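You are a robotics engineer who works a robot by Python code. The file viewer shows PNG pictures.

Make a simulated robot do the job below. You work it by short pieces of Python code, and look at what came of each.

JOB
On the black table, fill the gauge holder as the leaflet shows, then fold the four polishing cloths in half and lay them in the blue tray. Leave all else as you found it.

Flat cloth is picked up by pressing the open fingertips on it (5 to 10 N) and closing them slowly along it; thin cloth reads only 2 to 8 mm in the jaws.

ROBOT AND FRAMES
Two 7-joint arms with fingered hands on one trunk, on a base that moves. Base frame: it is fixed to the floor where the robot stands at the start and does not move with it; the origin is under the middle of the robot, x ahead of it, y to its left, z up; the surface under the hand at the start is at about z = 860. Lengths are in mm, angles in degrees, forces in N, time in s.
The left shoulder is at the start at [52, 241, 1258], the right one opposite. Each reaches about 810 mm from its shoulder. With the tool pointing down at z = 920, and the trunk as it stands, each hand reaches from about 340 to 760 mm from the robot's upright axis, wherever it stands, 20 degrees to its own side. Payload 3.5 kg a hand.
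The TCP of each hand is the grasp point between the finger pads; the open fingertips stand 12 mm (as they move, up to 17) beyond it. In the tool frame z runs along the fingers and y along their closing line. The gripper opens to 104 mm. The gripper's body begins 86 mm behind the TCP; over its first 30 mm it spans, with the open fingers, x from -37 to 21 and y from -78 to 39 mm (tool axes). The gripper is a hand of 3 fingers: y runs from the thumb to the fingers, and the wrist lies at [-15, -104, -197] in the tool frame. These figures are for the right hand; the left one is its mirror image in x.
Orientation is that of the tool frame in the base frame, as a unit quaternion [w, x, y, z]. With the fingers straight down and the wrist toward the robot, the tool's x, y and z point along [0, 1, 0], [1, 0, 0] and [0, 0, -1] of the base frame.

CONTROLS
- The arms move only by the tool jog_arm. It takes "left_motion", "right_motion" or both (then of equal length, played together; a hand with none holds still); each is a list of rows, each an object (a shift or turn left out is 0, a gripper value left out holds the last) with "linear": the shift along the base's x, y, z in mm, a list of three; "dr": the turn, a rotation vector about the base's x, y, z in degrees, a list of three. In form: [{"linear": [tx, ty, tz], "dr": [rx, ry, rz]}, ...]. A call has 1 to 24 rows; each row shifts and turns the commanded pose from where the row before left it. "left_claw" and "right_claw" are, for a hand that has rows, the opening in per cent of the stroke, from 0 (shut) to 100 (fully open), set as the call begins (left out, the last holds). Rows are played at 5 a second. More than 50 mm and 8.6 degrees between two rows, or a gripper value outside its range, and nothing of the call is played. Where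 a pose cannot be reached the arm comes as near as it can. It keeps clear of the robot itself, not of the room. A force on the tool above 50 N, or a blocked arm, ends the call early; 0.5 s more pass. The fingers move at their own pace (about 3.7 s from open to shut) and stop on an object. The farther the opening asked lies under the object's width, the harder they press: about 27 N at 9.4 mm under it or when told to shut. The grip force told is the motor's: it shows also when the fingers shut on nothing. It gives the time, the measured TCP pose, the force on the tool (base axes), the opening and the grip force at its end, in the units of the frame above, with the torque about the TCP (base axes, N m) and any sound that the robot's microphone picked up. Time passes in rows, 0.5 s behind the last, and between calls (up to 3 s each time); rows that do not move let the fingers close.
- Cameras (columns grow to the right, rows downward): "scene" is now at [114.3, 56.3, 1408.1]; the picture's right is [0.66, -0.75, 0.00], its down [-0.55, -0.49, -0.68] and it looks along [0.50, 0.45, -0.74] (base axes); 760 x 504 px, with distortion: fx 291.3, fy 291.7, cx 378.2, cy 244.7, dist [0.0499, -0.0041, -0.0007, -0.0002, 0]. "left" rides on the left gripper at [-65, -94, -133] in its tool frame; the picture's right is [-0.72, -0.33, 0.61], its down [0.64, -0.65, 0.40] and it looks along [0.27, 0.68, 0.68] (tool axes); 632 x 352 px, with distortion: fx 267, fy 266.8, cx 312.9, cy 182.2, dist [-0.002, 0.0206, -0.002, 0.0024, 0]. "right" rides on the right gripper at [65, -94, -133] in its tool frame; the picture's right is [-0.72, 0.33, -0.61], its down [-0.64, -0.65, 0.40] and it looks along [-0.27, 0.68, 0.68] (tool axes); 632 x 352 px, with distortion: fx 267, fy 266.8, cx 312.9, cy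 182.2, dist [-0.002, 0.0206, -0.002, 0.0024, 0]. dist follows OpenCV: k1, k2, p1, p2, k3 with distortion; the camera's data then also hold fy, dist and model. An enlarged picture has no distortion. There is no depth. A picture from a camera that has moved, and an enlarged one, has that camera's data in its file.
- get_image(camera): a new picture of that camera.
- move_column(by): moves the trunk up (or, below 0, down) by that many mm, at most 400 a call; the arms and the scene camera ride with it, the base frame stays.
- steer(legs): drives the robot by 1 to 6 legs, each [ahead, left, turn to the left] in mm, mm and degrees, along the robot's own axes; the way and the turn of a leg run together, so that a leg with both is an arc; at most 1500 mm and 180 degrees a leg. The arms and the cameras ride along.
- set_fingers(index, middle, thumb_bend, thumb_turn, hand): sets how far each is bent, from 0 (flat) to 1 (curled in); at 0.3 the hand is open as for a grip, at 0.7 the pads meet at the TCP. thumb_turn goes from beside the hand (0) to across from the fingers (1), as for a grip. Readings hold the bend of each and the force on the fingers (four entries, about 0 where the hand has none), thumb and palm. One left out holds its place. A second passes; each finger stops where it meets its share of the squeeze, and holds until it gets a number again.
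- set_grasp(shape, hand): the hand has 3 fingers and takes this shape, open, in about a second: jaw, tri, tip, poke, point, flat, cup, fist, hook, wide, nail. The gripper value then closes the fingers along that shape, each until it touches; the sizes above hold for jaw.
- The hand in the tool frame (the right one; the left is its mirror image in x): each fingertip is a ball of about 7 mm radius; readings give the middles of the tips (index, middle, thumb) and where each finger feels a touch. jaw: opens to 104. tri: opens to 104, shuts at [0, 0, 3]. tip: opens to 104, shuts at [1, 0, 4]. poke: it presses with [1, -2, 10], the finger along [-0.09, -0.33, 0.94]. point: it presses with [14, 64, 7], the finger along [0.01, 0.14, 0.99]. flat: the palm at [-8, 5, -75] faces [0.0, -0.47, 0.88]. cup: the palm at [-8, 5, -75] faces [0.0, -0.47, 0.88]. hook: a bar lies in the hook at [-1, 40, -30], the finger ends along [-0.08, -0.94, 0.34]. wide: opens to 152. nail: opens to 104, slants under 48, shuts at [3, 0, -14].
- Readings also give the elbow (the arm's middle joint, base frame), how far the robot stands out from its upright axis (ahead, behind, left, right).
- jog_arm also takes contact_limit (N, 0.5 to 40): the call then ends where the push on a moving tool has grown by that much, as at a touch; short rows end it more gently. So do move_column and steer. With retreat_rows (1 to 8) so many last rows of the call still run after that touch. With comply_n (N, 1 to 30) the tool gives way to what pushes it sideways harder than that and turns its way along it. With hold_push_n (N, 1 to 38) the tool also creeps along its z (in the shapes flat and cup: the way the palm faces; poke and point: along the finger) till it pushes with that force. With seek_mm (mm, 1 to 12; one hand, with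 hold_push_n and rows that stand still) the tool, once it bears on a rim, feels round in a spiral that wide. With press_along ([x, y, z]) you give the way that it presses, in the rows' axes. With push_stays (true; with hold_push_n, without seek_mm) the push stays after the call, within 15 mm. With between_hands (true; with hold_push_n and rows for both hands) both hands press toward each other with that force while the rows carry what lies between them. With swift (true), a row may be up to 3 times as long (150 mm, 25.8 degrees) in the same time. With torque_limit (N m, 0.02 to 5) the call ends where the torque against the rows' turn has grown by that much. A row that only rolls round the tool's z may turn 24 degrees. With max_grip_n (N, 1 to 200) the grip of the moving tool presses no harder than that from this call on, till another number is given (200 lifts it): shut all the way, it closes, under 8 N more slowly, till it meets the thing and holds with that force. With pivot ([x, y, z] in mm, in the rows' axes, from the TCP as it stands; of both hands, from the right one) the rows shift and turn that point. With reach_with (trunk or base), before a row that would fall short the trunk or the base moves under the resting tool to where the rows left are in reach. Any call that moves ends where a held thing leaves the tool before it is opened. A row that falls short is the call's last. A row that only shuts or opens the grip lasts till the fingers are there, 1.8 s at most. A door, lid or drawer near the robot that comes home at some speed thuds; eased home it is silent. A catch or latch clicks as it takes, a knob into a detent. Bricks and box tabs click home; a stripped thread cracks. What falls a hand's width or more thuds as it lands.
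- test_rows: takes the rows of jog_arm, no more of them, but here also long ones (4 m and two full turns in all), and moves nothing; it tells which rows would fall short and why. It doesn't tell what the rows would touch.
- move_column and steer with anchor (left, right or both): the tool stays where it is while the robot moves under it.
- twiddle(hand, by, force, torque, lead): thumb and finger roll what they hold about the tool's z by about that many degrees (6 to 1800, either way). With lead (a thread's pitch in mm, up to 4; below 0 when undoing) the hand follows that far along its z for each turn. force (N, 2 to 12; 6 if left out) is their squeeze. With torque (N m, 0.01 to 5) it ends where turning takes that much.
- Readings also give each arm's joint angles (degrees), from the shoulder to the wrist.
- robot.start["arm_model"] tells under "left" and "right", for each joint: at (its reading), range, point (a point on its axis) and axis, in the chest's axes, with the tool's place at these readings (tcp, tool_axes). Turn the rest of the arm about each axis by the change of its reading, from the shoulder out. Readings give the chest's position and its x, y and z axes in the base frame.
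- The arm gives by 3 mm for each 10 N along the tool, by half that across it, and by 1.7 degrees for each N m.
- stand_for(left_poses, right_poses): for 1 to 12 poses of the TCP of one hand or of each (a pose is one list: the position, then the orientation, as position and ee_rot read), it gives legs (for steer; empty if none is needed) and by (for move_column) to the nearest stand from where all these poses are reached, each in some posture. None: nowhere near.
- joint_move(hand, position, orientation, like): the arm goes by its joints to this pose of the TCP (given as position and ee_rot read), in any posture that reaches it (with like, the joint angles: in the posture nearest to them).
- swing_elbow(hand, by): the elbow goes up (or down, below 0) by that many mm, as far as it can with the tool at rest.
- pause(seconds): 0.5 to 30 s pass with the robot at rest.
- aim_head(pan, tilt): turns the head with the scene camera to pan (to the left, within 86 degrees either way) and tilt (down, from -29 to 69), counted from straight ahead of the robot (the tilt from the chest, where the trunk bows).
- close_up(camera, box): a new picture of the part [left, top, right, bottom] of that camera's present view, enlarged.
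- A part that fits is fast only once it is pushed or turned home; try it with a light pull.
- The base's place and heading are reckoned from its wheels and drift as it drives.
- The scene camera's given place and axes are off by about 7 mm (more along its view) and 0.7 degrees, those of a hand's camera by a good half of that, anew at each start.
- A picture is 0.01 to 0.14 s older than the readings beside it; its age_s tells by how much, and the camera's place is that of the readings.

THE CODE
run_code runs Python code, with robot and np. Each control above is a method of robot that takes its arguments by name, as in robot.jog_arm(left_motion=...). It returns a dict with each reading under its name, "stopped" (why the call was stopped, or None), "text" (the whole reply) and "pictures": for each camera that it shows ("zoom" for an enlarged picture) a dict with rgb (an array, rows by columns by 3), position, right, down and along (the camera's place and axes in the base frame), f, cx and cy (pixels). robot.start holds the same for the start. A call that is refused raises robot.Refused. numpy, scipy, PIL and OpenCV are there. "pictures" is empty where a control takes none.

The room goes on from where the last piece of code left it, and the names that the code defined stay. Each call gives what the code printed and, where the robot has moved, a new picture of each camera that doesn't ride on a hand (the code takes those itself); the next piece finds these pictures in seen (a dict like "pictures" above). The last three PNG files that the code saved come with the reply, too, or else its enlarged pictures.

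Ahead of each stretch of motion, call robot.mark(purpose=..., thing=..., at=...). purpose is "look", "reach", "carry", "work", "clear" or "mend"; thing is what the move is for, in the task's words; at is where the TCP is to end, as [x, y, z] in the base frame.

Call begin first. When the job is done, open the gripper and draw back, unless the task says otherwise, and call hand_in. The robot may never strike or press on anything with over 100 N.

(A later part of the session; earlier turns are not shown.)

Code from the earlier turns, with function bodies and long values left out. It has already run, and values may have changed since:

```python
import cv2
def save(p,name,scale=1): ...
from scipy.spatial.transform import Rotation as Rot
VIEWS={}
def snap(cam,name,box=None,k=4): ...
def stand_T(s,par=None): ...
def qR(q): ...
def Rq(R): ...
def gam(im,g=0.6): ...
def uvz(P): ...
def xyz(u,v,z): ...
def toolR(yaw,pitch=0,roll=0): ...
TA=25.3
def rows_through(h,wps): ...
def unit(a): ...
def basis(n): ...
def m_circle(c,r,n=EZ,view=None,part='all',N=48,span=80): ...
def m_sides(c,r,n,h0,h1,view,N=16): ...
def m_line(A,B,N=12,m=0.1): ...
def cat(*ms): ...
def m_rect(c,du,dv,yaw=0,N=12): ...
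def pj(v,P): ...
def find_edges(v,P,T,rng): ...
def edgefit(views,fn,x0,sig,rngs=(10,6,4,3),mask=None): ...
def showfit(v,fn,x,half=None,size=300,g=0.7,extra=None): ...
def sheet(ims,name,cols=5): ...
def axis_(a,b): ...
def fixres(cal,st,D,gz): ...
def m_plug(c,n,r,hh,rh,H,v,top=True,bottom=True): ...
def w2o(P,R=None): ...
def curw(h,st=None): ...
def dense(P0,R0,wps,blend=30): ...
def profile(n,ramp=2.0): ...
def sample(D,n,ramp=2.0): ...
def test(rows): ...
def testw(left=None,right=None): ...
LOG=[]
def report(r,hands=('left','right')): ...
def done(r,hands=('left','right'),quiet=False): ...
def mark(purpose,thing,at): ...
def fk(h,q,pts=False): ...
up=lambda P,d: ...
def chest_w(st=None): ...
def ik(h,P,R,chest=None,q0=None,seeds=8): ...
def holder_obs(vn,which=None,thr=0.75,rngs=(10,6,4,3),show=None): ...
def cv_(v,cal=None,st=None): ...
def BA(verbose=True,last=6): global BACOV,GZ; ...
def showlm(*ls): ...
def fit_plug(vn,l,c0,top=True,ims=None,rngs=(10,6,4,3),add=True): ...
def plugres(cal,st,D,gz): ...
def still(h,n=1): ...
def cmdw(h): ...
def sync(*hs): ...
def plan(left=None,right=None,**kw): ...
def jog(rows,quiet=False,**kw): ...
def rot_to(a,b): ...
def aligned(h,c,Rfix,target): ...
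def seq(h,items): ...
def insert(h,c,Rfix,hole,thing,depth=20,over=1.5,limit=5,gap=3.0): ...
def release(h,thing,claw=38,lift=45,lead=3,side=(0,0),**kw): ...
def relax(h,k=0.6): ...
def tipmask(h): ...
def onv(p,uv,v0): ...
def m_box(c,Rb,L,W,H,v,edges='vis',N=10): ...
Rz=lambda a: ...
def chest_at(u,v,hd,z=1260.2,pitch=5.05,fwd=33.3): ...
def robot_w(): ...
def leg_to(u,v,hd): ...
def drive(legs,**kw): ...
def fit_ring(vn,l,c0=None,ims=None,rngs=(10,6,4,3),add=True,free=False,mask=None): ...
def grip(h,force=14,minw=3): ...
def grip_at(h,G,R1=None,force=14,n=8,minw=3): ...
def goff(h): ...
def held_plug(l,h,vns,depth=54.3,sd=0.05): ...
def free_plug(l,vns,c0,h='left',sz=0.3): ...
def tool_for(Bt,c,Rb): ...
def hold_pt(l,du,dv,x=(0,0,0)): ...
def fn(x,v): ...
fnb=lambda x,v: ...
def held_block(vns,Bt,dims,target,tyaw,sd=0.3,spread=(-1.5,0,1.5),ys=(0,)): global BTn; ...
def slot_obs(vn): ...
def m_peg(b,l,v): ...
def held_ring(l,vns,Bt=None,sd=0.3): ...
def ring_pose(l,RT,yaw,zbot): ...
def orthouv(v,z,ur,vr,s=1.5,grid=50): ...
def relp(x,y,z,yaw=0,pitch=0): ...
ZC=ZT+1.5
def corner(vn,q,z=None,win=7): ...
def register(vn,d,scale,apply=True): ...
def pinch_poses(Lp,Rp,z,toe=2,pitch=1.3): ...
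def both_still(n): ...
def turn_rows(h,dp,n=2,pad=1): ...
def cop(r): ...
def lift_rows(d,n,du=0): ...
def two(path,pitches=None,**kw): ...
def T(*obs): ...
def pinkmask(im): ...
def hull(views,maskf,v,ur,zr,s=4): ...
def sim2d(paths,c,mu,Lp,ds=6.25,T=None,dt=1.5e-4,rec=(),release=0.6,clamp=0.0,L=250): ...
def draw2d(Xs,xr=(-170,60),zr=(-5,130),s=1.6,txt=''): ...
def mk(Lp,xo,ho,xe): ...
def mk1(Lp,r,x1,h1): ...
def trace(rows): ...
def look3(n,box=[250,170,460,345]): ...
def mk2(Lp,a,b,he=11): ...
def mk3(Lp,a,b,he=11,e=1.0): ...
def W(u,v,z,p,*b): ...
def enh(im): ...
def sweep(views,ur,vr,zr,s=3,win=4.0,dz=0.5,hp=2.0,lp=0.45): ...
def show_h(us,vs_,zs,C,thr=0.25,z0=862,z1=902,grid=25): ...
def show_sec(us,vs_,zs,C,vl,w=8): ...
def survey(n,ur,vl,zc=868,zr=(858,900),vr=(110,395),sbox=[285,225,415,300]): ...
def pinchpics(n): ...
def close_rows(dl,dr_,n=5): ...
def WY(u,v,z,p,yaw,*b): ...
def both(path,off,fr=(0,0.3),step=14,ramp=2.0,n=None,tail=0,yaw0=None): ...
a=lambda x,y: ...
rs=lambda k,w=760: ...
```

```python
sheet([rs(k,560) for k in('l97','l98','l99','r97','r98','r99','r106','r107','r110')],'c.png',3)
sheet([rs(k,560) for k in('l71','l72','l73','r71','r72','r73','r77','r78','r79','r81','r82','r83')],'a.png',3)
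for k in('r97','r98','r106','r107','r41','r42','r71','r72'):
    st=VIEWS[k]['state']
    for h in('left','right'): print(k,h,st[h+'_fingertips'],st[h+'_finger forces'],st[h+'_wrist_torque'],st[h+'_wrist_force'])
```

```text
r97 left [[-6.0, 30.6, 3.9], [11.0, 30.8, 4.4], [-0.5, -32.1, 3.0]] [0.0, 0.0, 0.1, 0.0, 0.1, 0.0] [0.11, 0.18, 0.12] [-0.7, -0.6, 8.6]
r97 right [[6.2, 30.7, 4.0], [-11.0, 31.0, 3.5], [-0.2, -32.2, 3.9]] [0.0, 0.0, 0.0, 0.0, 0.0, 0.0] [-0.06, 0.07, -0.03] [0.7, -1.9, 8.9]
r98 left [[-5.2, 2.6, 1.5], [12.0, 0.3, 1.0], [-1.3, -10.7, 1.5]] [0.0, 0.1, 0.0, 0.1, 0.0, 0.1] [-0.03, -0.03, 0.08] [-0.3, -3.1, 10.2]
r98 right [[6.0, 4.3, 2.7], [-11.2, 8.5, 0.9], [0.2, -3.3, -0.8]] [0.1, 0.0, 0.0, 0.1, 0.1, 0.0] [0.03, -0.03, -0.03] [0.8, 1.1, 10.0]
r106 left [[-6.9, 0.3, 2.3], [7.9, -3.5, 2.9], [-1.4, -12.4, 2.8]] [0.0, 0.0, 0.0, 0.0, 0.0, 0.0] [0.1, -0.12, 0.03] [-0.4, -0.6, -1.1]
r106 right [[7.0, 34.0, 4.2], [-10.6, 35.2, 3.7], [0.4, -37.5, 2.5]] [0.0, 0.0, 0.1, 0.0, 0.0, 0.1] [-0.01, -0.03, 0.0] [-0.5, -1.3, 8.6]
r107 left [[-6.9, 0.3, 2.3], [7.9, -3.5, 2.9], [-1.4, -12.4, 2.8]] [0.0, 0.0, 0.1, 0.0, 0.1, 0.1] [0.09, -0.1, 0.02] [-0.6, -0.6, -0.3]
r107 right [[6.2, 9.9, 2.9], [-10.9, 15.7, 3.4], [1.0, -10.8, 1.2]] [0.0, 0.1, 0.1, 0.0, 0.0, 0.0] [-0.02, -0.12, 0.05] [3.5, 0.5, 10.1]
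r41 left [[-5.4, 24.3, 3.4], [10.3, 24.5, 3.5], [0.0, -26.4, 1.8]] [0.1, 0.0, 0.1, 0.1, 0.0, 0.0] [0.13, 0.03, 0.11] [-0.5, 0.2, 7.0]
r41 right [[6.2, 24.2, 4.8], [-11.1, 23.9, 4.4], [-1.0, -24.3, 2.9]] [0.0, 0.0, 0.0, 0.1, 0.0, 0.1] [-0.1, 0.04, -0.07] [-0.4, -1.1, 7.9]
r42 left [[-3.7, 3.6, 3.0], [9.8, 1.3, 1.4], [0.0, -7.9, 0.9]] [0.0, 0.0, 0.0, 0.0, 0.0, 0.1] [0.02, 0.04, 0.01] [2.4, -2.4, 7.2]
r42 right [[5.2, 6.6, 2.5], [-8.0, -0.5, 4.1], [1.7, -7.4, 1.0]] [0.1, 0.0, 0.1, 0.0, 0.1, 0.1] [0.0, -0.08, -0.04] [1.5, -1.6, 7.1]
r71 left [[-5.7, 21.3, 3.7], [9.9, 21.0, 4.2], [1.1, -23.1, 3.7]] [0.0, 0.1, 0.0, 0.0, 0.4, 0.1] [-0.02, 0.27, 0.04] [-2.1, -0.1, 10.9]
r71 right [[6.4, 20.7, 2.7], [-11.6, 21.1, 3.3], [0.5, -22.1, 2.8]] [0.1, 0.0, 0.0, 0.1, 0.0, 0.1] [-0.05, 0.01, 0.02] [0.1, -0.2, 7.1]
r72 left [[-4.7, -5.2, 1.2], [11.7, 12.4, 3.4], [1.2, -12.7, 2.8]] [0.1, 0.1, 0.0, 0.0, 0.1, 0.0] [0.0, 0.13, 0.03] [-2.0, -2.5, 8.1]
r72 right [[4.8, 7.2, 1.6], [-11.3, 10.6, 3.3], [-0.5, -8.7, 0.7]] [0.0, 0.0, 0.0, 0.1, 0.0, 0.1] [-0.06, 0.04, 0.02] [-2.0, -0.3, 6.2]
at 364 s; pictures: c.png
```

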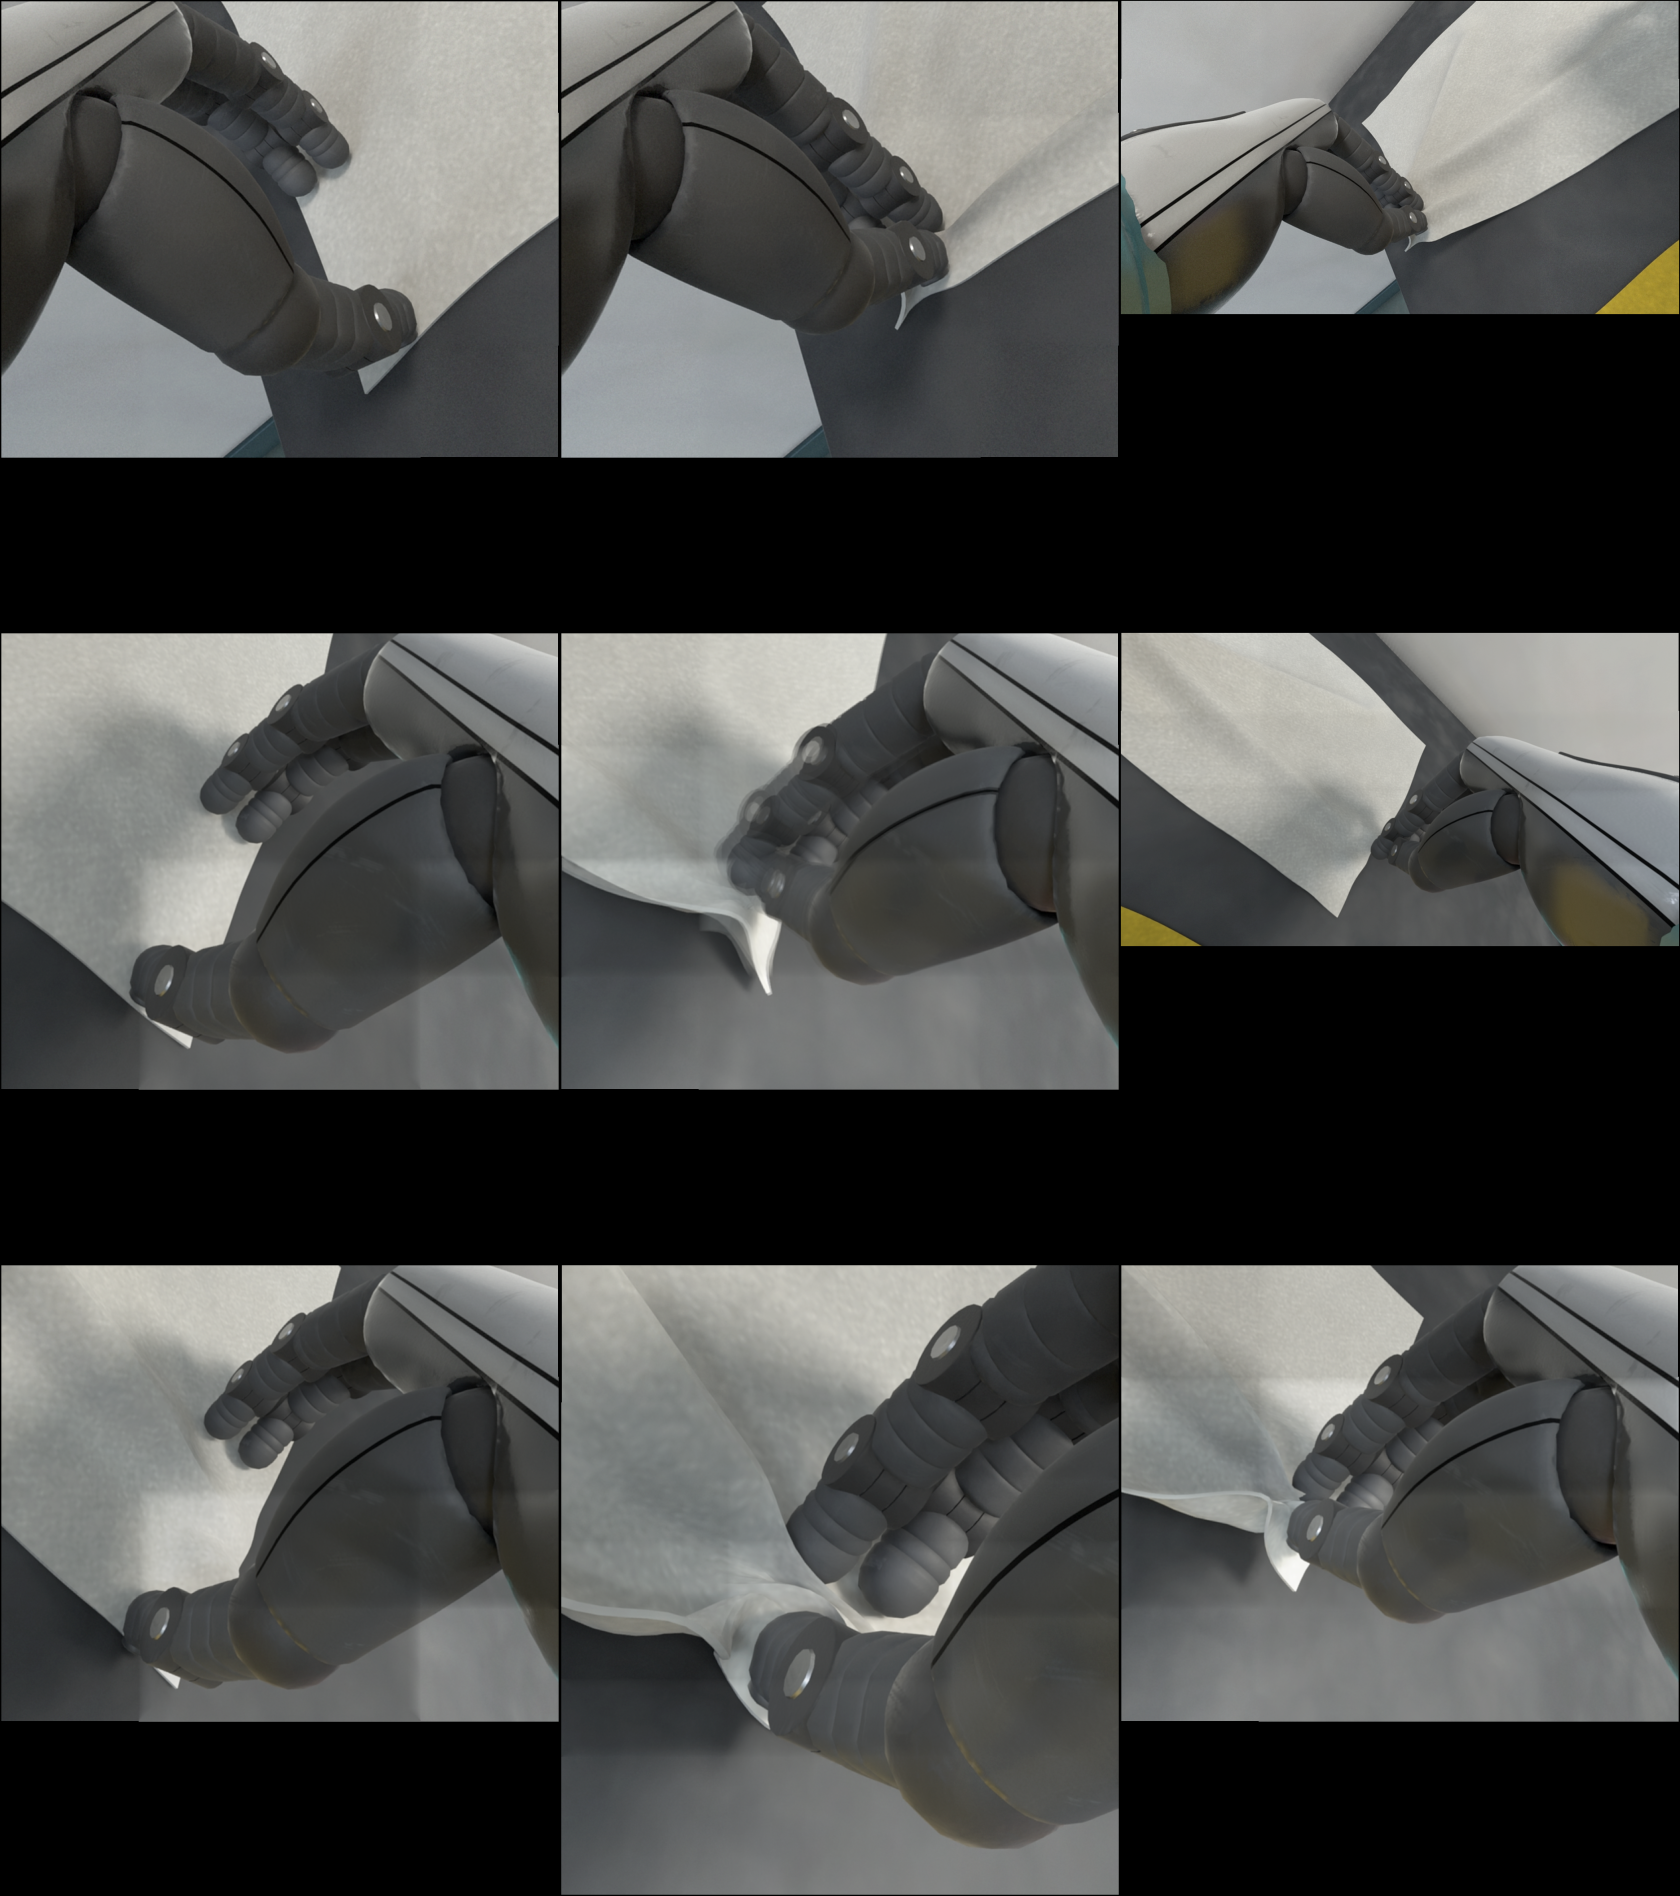

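View /workdir/runs/start0/a.png

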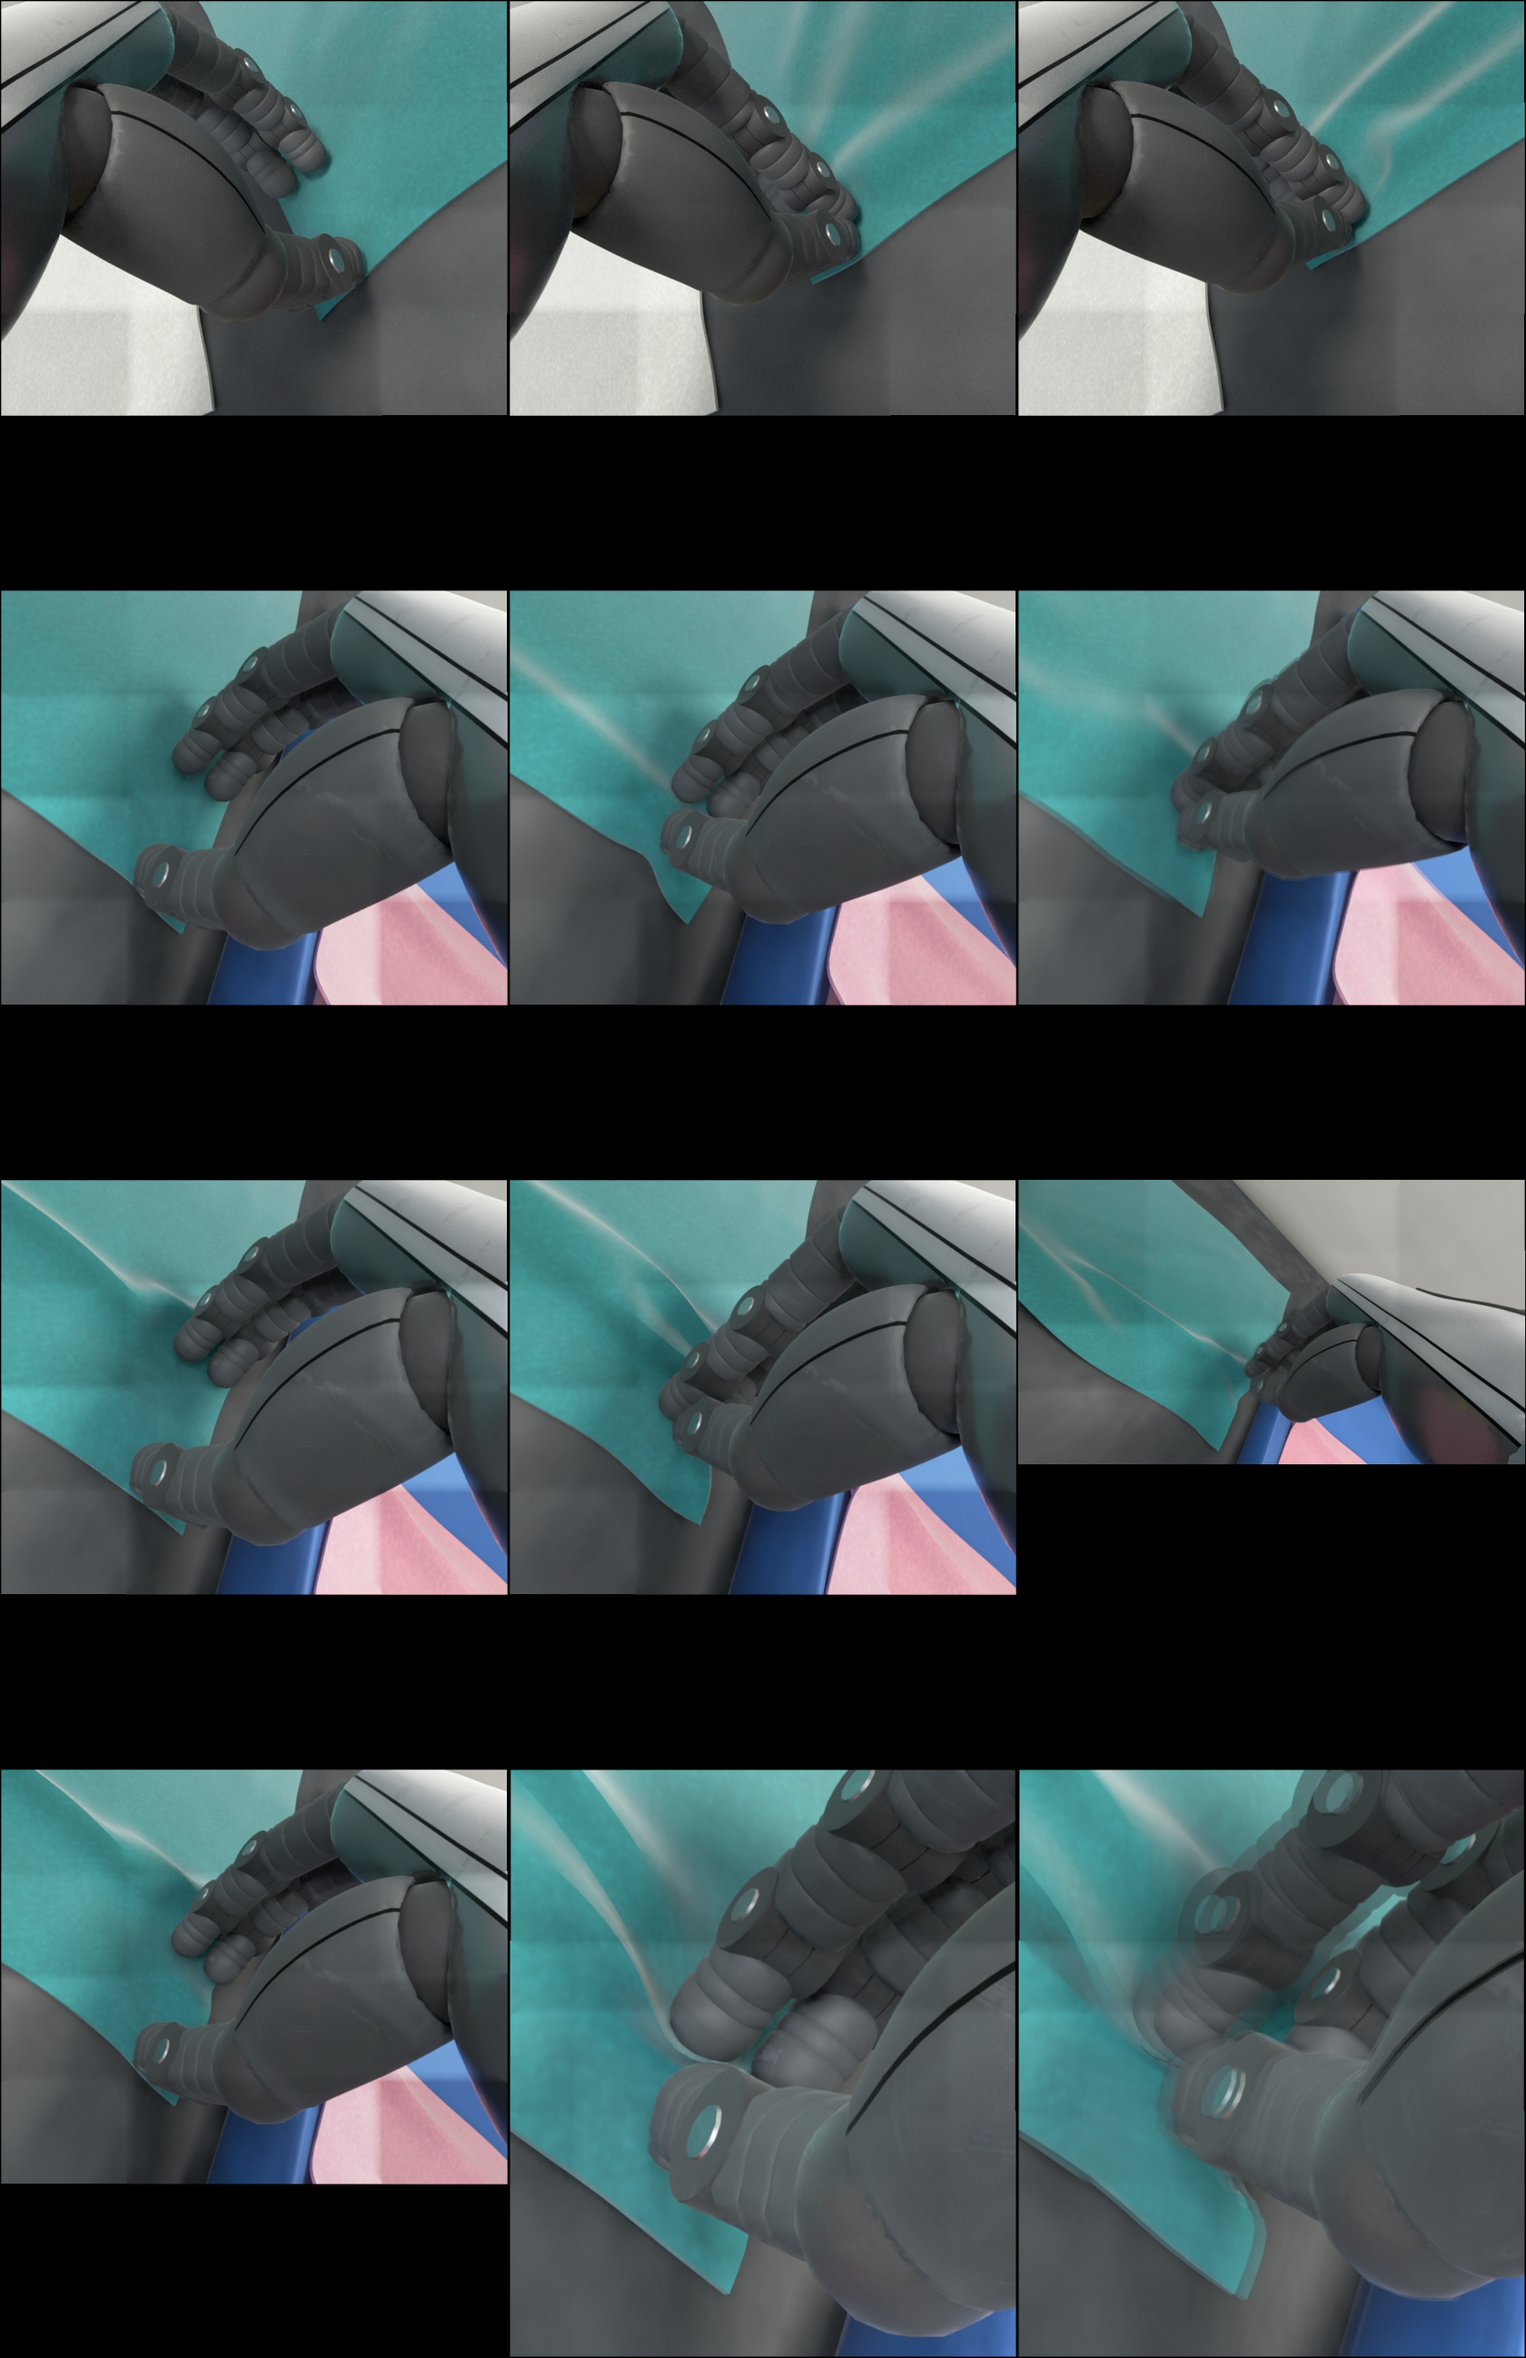

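View /workdir/runs/start0/b.png

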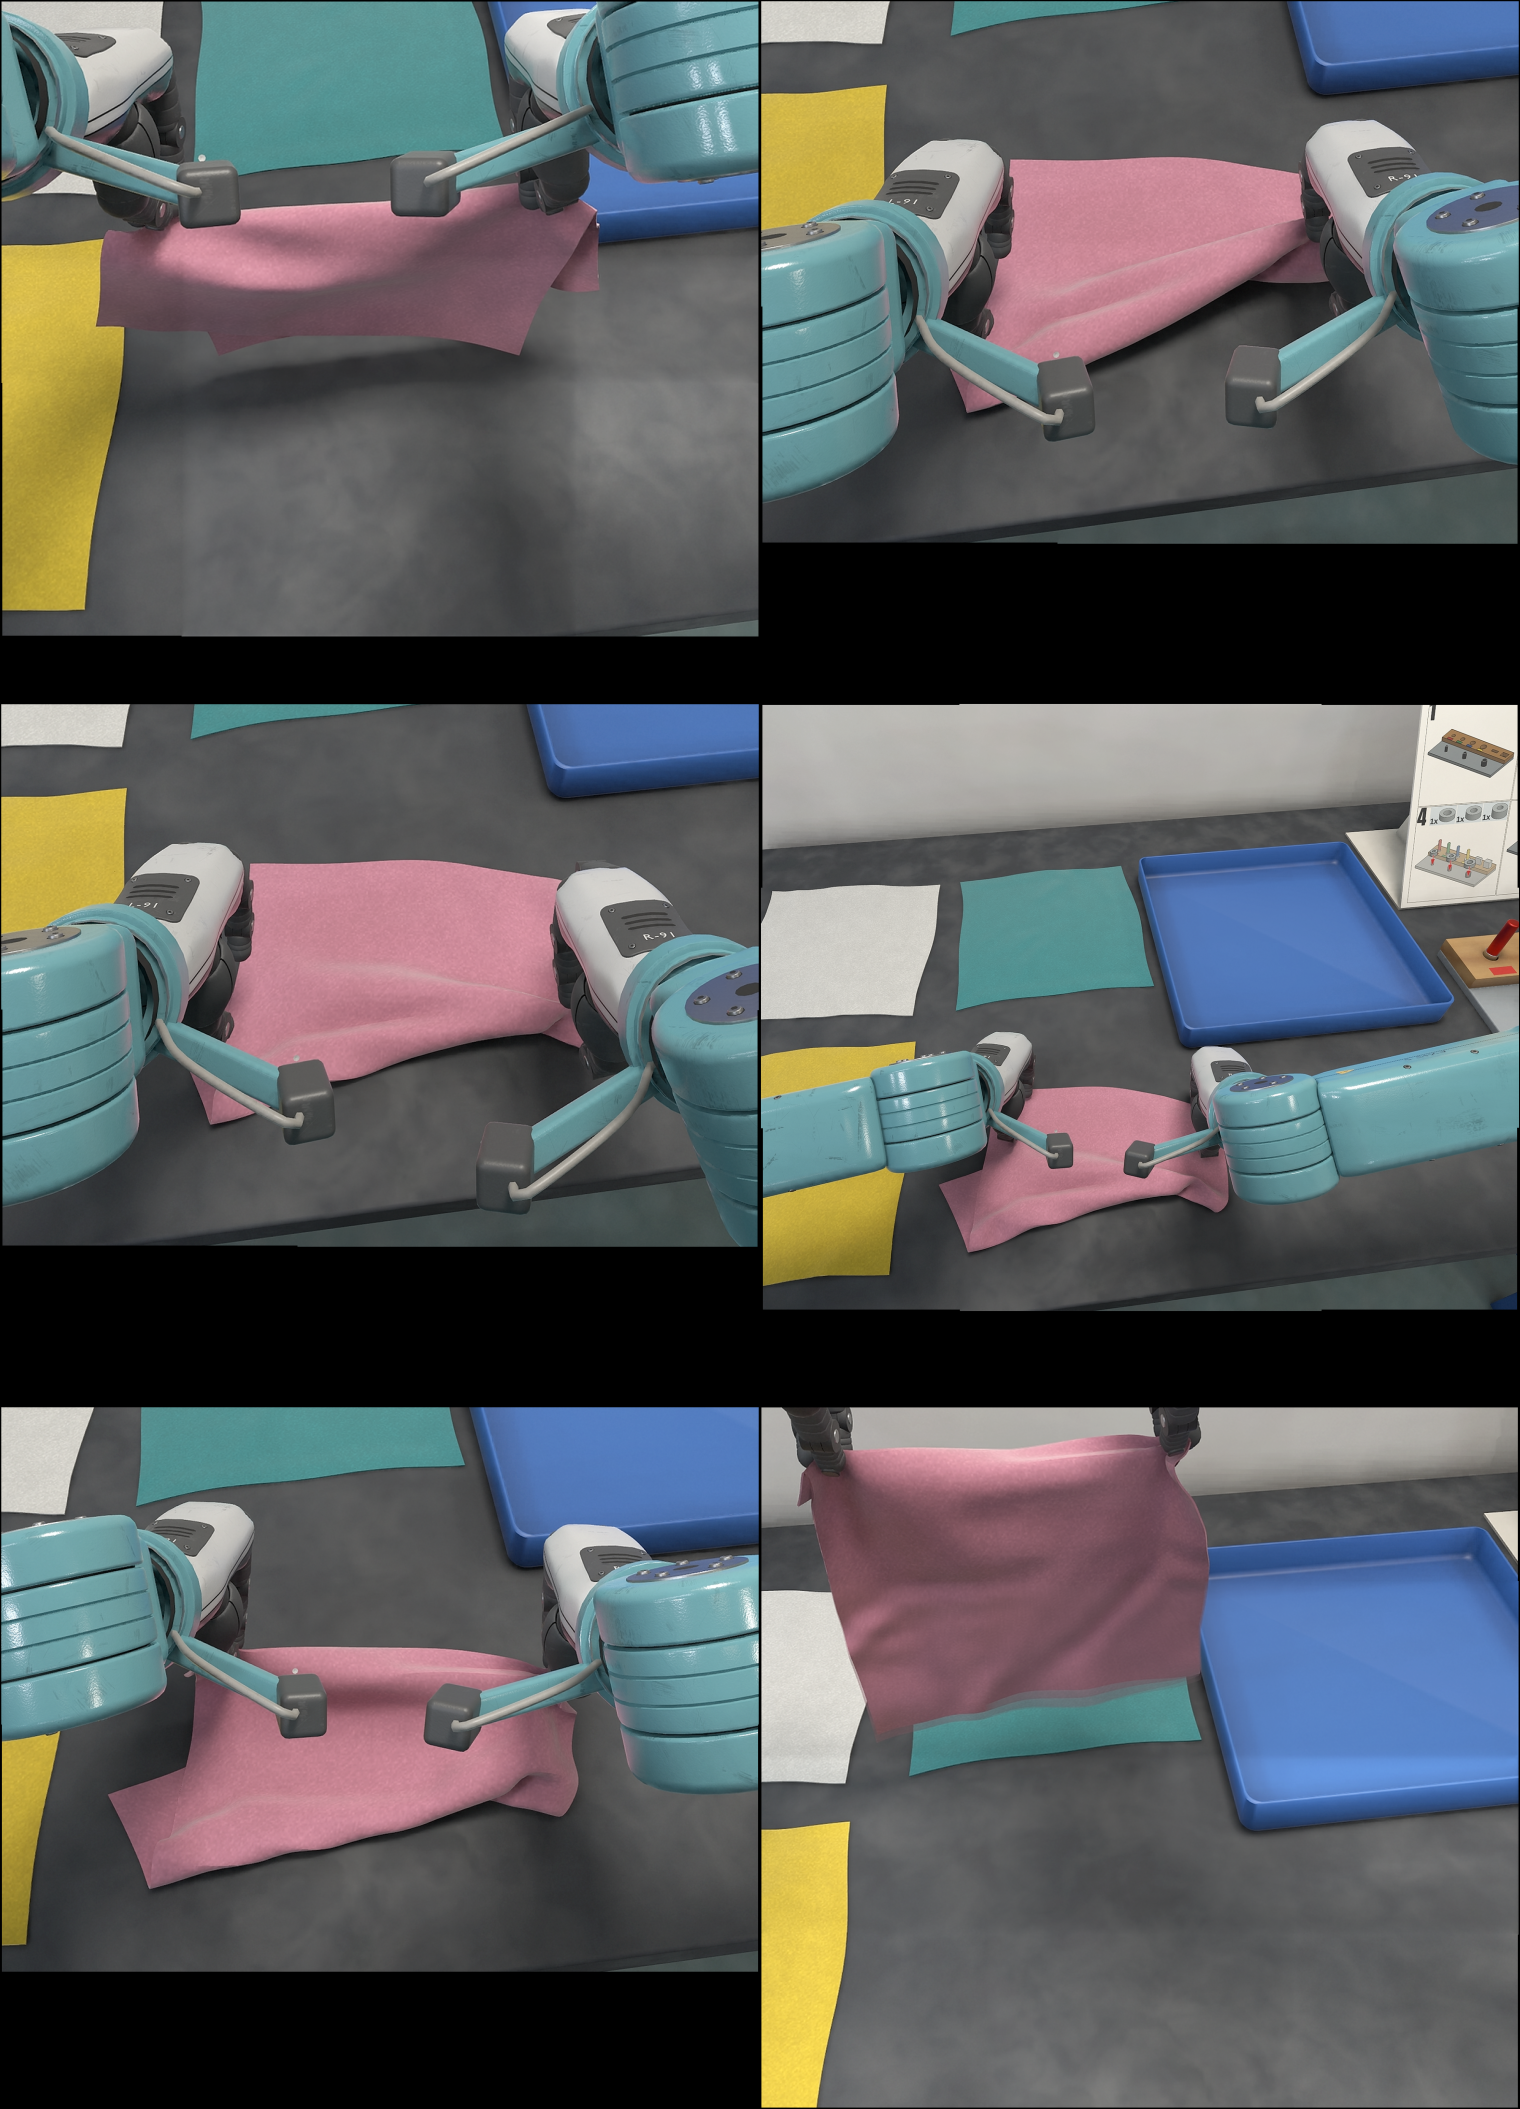

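```python
def share(k,refs,h):
    st=VIEWS[k]['state'] if isinstance(k,str) else k
    R_=qR(st[h+'_ee_rot'])
    ft=lambda s:(qR(s[h+'_ee_rot']).T@np.array(s[h+'_wrist_force']),qR(s[h+'_ee_rot']).T@np.array(s[h+'_wrist_torque']))
    F,Tq=ft(st);o=[ft(VIEWS[q]['state'] if isinstance(q,str) else q) for q in refs];F0=np.mean([x[0] for x in o],0);T0=np.mean([x[1] for x in o],0)
    F=F-F0;Tq=Tq-T0
    # contact 10 mm beyond the TCP: Tx = y*Fz - z*Fy
    y=(Tq[0]*1000+10*F[1])/F[2];x=(10*F[0]-Tq[1]*1000)/F[2]
    return 'F',F.round(1).tolist(),'x,y',round(x),round(y),'w',st[h+'_width'],'T0',[round(float(x[1][0]),2) for x in o]
for k,refs in(('r41',['r40','r43']),('r42',['r40','r43']),('r53',['r52','r56']),('r54',['r52','r56']),('r68',['r67','r70']),('r69',['r67','r70']),('r71',['r70','r79']),('r72',['r70','r79']),('r75',['r70','r79']),('r77',['r70','r79']),('r78',['r70','r79']),('r81',['r79','r84']),('r82',['r79','r84']),('r97',['r95','r99']),('r98',['r95','r99']),('r101',['r99','r104']),('r102',['r99','r104']),('r106',['r104','r110']),('r107',['r104','r110'])):
    print(k,'L',*share(k,refs,'left'),' | R',*share(k,refs,'right'))
```

```text
r41 L F [0.8, -0.2, -7.3] x,y 8 -5 w 35.6 T0 [-0.02, -0.06]  | R F [-1.5, -0.4, -8.1] x,y 0 -9 w 35.1 T0 [-0.02, -0.01]
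r42 L F [-2.4, 2.0, -7.5] x,y -2 -13 w 1.6 T0 [-0.02, -0.06]  | R F [-2.4, 1.3, -7.2] x,y 10 7 w 1.4 T0 [-0.02, -0.01]
r53 L F [0.5, -0.8, -9.5] x,y 6 -21 w 24.5 T0 [-0.16, -0.08]  | R F [-0.7, 0.1, -7.1] x,y 13 2 w 20.9 T0 [-0.04, -0.09]
r54 L F [-0.0, -0.8, -8.8] x,y 6 -14 w 0.0 T0 [-0.16, -0.08]  | R F [-0.1, -0.4, -8.6] x,y 8 1 w 8.3 T0 [-0.04, -0.09]
r68 L F [1.7, -1.2, -9.5] x,y -7 -15 w 23.2 T0 [-0.05, -0.02]  | R F [-1.6, -0.9, -8.7] x,y 3 -8 w 23.8 T0 [-0.03, -0.02]
r69 L F [0.8, -2.6, -10.4] x,y -6 10 w 0.0 T0 [-0.05, -0.02]  | R F [0.2, -4.0, -5.7] x,y -1 -2 w 0.0 T0 [-0.03, -0.02]
r71 L F [1.0, -1.6, -11.0] x,y 3 -27 w 26.5 T0 [-0.02, -0.11]  | R F [-0.2, 0.1, -7.6] x,y -7 -8 w 30.2 T0 [-0.02, -0.05]
r72 L F [-1.2, -2.6, -8.2] x,y 2 -19 w 5.0 T0 [-0.02, -0.11]  | R F [0.6, -1.9, -6.7] x,y -8 -11 w 12.2 T0 [-0.02, -0.05]
r75 L F [0.3, -0.7, -3.2] x,y -11 -7 w 1.3 T0 [-0.02, -0.11]  | R F [-1.3, -1.7, -11.3] x,y -3 -10 w 38.3 T0 [-0.02, -0.05]
r77 L F [0.0, -0.7, -3.3] x,y 6 -10 w 1.3 T0 [-0.02, -0.11]  | R F [-0.6, -1.3, -11.3] x,y -11 -23 w 31.7 T0 [-0.02, -0.05]
r78 L F [0.1, -0.8, -3.2] x,y -3 -14 w 1.3 T0 [-0.02, -0.11]  | R F [-0.5, 0.9, -11.9] x,y -18 3 w 0.0 T0 [-0.02, -0.05]
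r81 L F [0.3, 0.8, -0.8] x,y -54 -216 w 1.1 T0 [-0.11, -0.11]  | R F [-1.3, -1.9, -9.5] x,y -5 -4 w 25.0 T0 [-0.05, 0.03]
r82 L F [0.2, 0.4, -0.7] x,y -27 -179 w 1.1 T0 [-0.11, -0.11]  | R F [0.1, 0.5, -7.5] x,y 2 6 w 10.6 T0 [-0.05, 0.03]
r97 L F [0.3, -0.7, -8.5] x,y 9 -18 w 48.4 T0 [-0.04, -0.03]  | R F [-2.6, 0.4, -9.2] x,y 7 -17 w 48.4 T0 [-0.11, -0.02]
r98 L F [-2.2, -1.2, -10.1] x,y -10 0 w 6.1 T0 [-0.04, -0.03]  | R F [0.3, 1.6, -10.2] x,y 8 -4 w 8.5 T0 [-0.11, -0.02]
r101 L F [-0.4, 0.1, -0.3] x,y 161 -166 w 0.0 T0 [-0.03, -0.14]  | R F [-2.2, -3.6, -10.5] x,y 16 -24 w 25.0 T0 [-0.02, -0.06]
r102 L F [-0.5, 0.1, -0.6] x,y 125 -103 w 0.0 T0 [-0.03, -0.14]  | R F [0.3, 1.3, -5.9] x,y -11 -3 w 14.8 T0 [-0.02, -0.06]
r106 L F [0.0, -0.2, 0.5] x,y 38 -78 w 0.0 T0 [-0.14, -0.07]  | R F [-1.4, -0.8, -9.1] x,y 3 -1 w 55.1 T0 [-0.06, -0.03]
r107 L F [0.1, -0.4, -0.3] x,y -94 87 w 0.0 T0 [-0.14, -0.07]  | R F [-0.9, 3.6, -10.6] x,y -1 3 w 15.7 T0 [-0.06, -0.03]
at 364 s; pictures: none, as the robot has not moved
```

```python
sheet([rs(k,520) for k in('s47','s48','s49','s51','s59','s61')],'a.png',3)
sheet([rs(k,520) for k in('l48','l49','l51','r48','r49','r51','l61','r61','r63')],'b.png',3)
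```

```text
at 364 s; pictures: a.png, b.png
```

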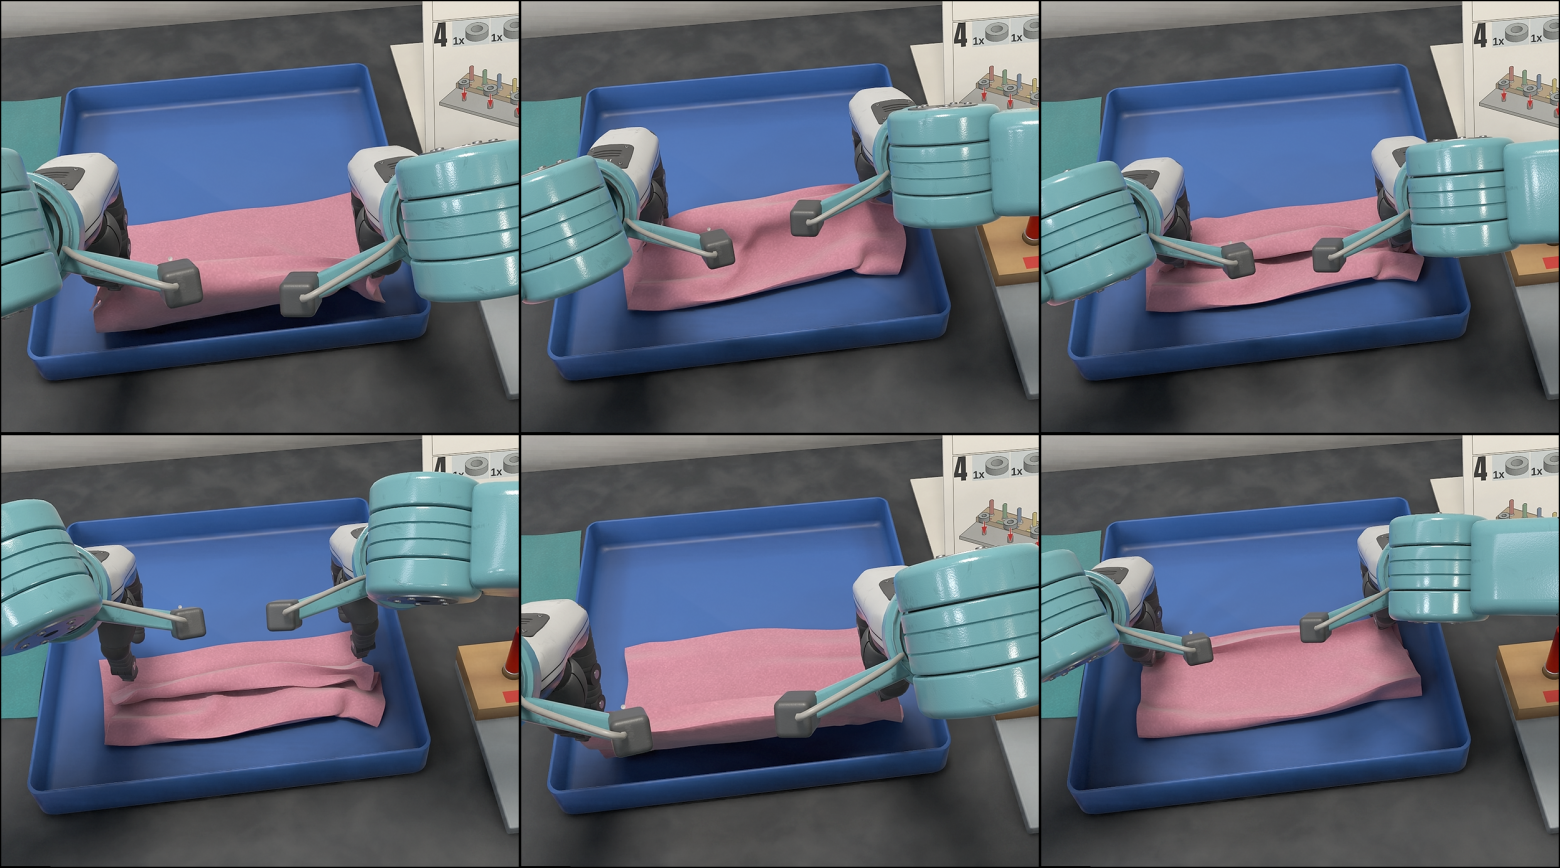

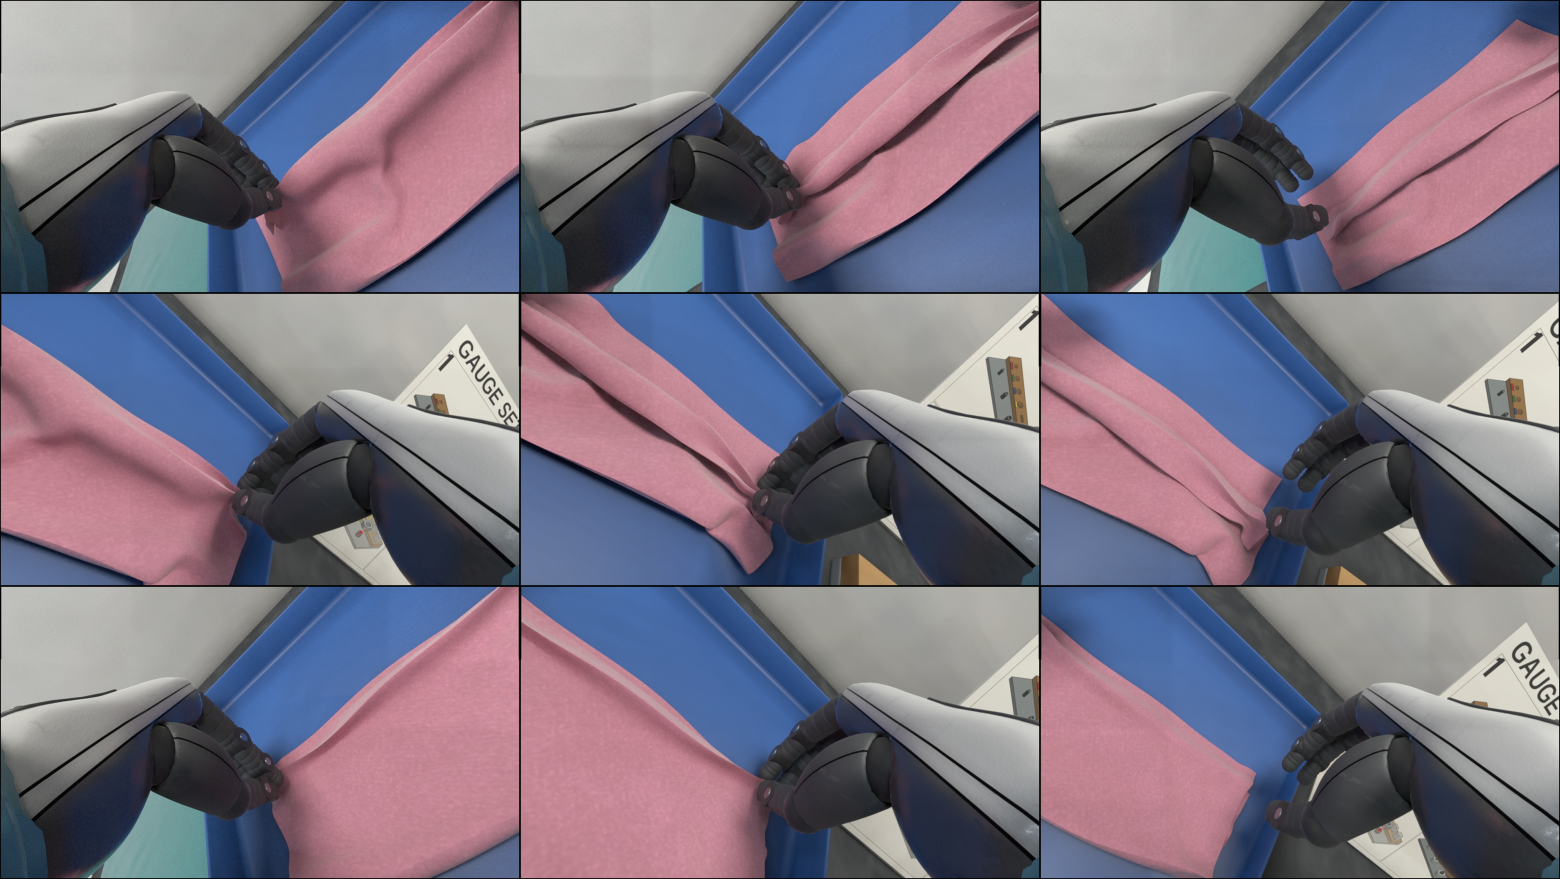

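```python
tot=leg_to(128,846,0);l1=leg_to(140,590,0)
l2=[round(tot[0]-l1[0],1),round(tot[1]-l1[1],1),0];print(tot,l1,l2)
mark('reach','yellow polishing cloth',xyz(637,955,872))
r=drive([l1,l2])
robot.get_image(camera='scene')
snap('scene','s123',None,2);save(cv_('s123'),'a.png',1)
```

```text
[-91.6, 597.1, -0.3] [-80.3, 341.1, -0.3] [-11.3, 256.0, 0]
t 368.2 stopped: None
  left P [ 266.5 1182.6  954.6] uvz [746.3 955.3 954.6] yaw/pitch/roll [24.6  0.1 -0.2] F [-0.1, -0.3, 0.4] w 24.1 grip 0.0 ff [0.0, 0.0, 0.0, 0.0, 0.1, 0.0]
     q [66.6, 18.8, -64.4, 76.7, 31.8, -73.1, 51.4] elbow [-94.0, 1245.0, 1129.0]
  right P [345.9 999.9 955.3] uvz [740.1 756.2 955.3] yaw/pitch/roll [24.8 -0.   0. ] F [0.1, 0.4, -0.7] w 22.3 grip 0.1 ff [0.0, 0.1, 0.0, 0.1, 0.0, 0.1]
     q [76.0, 21.9, -80.5, 78.6, 40.1, -69.1, 62.5] elbow [189.0, 671.0, 1168.0]
robot uv [129.2 856.6   0. ] heading 0.1 chest [-218.6, 841.5, 1260.2]
at 368 s; pictures: scene, a.png
```

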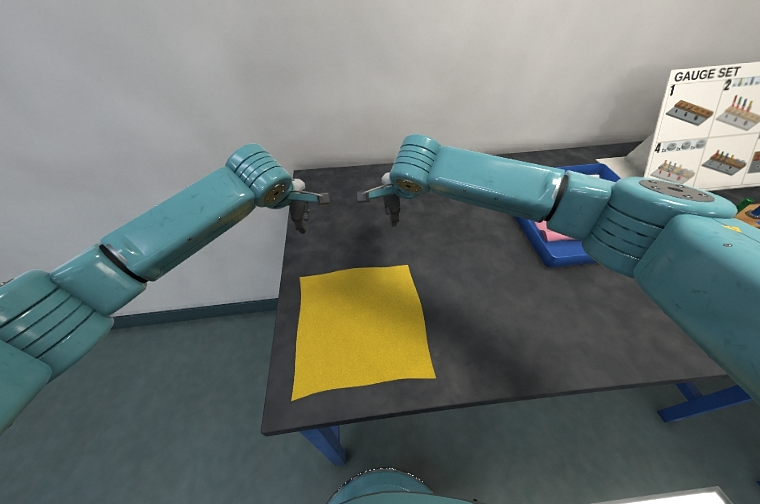

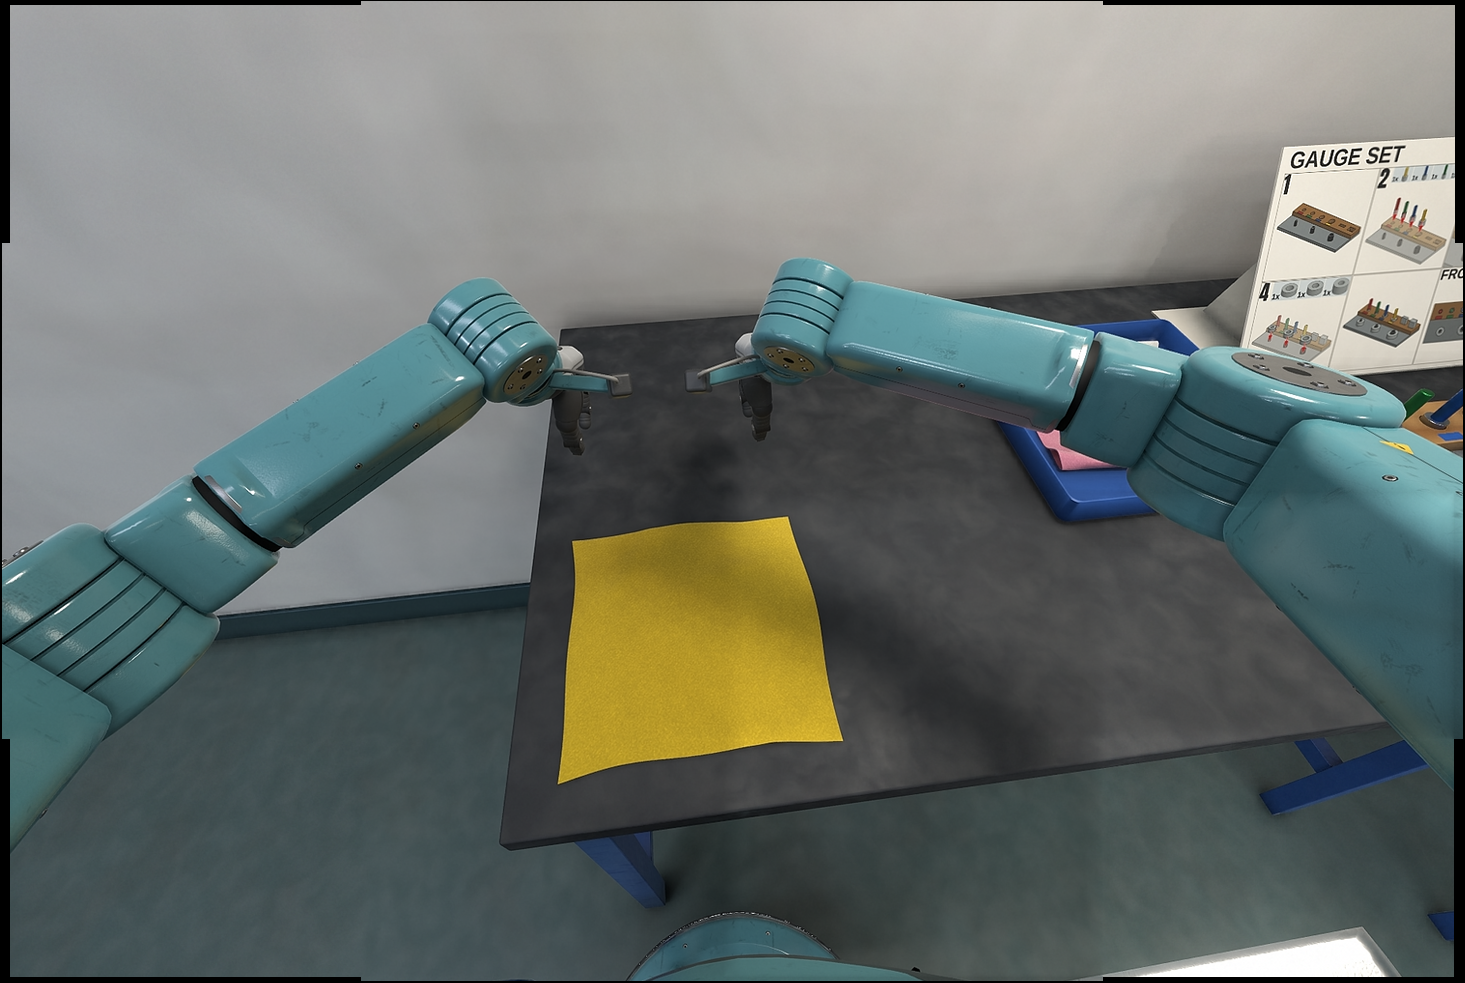

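```python
register('s123',{'tabBL':(561,329),'yBR':(788,517),'yBL':(572,541),'leafFL':(1241,379),'foot':(1151,310)},1)
sync();print(uvz(curw('left')[0]),uvz(curw('right')[0]),uvz(robot_w()[0]),robot_w()[1]-TA)
snap('scene','s124',[280,250,445,410],5);snap('left','l124',None,2);snap('right','r124',None,2)
sheet([orthouv(k+'124',ZC,(570,700),(700,995),4,10) for k in 'slr'],'a.png',1)
```

```text
stand 10 [-2.62, -0.93, 0.23] -> [0.68, -2.87, 0.17] {'tabBL': [-0.6, 4.1], 'yBR': [-0.5, 2.1], 'yBL': [0.0, 0.1], 'leafFL': [20.5, -20.0], 'foot': [-0.1, -3.3]}
[748.6 951.5 954.6] [742.1 752.4 955.3] [131.4 853.4   0. ] 0.06789514027833832
at 368 s; pictures: a.png
```

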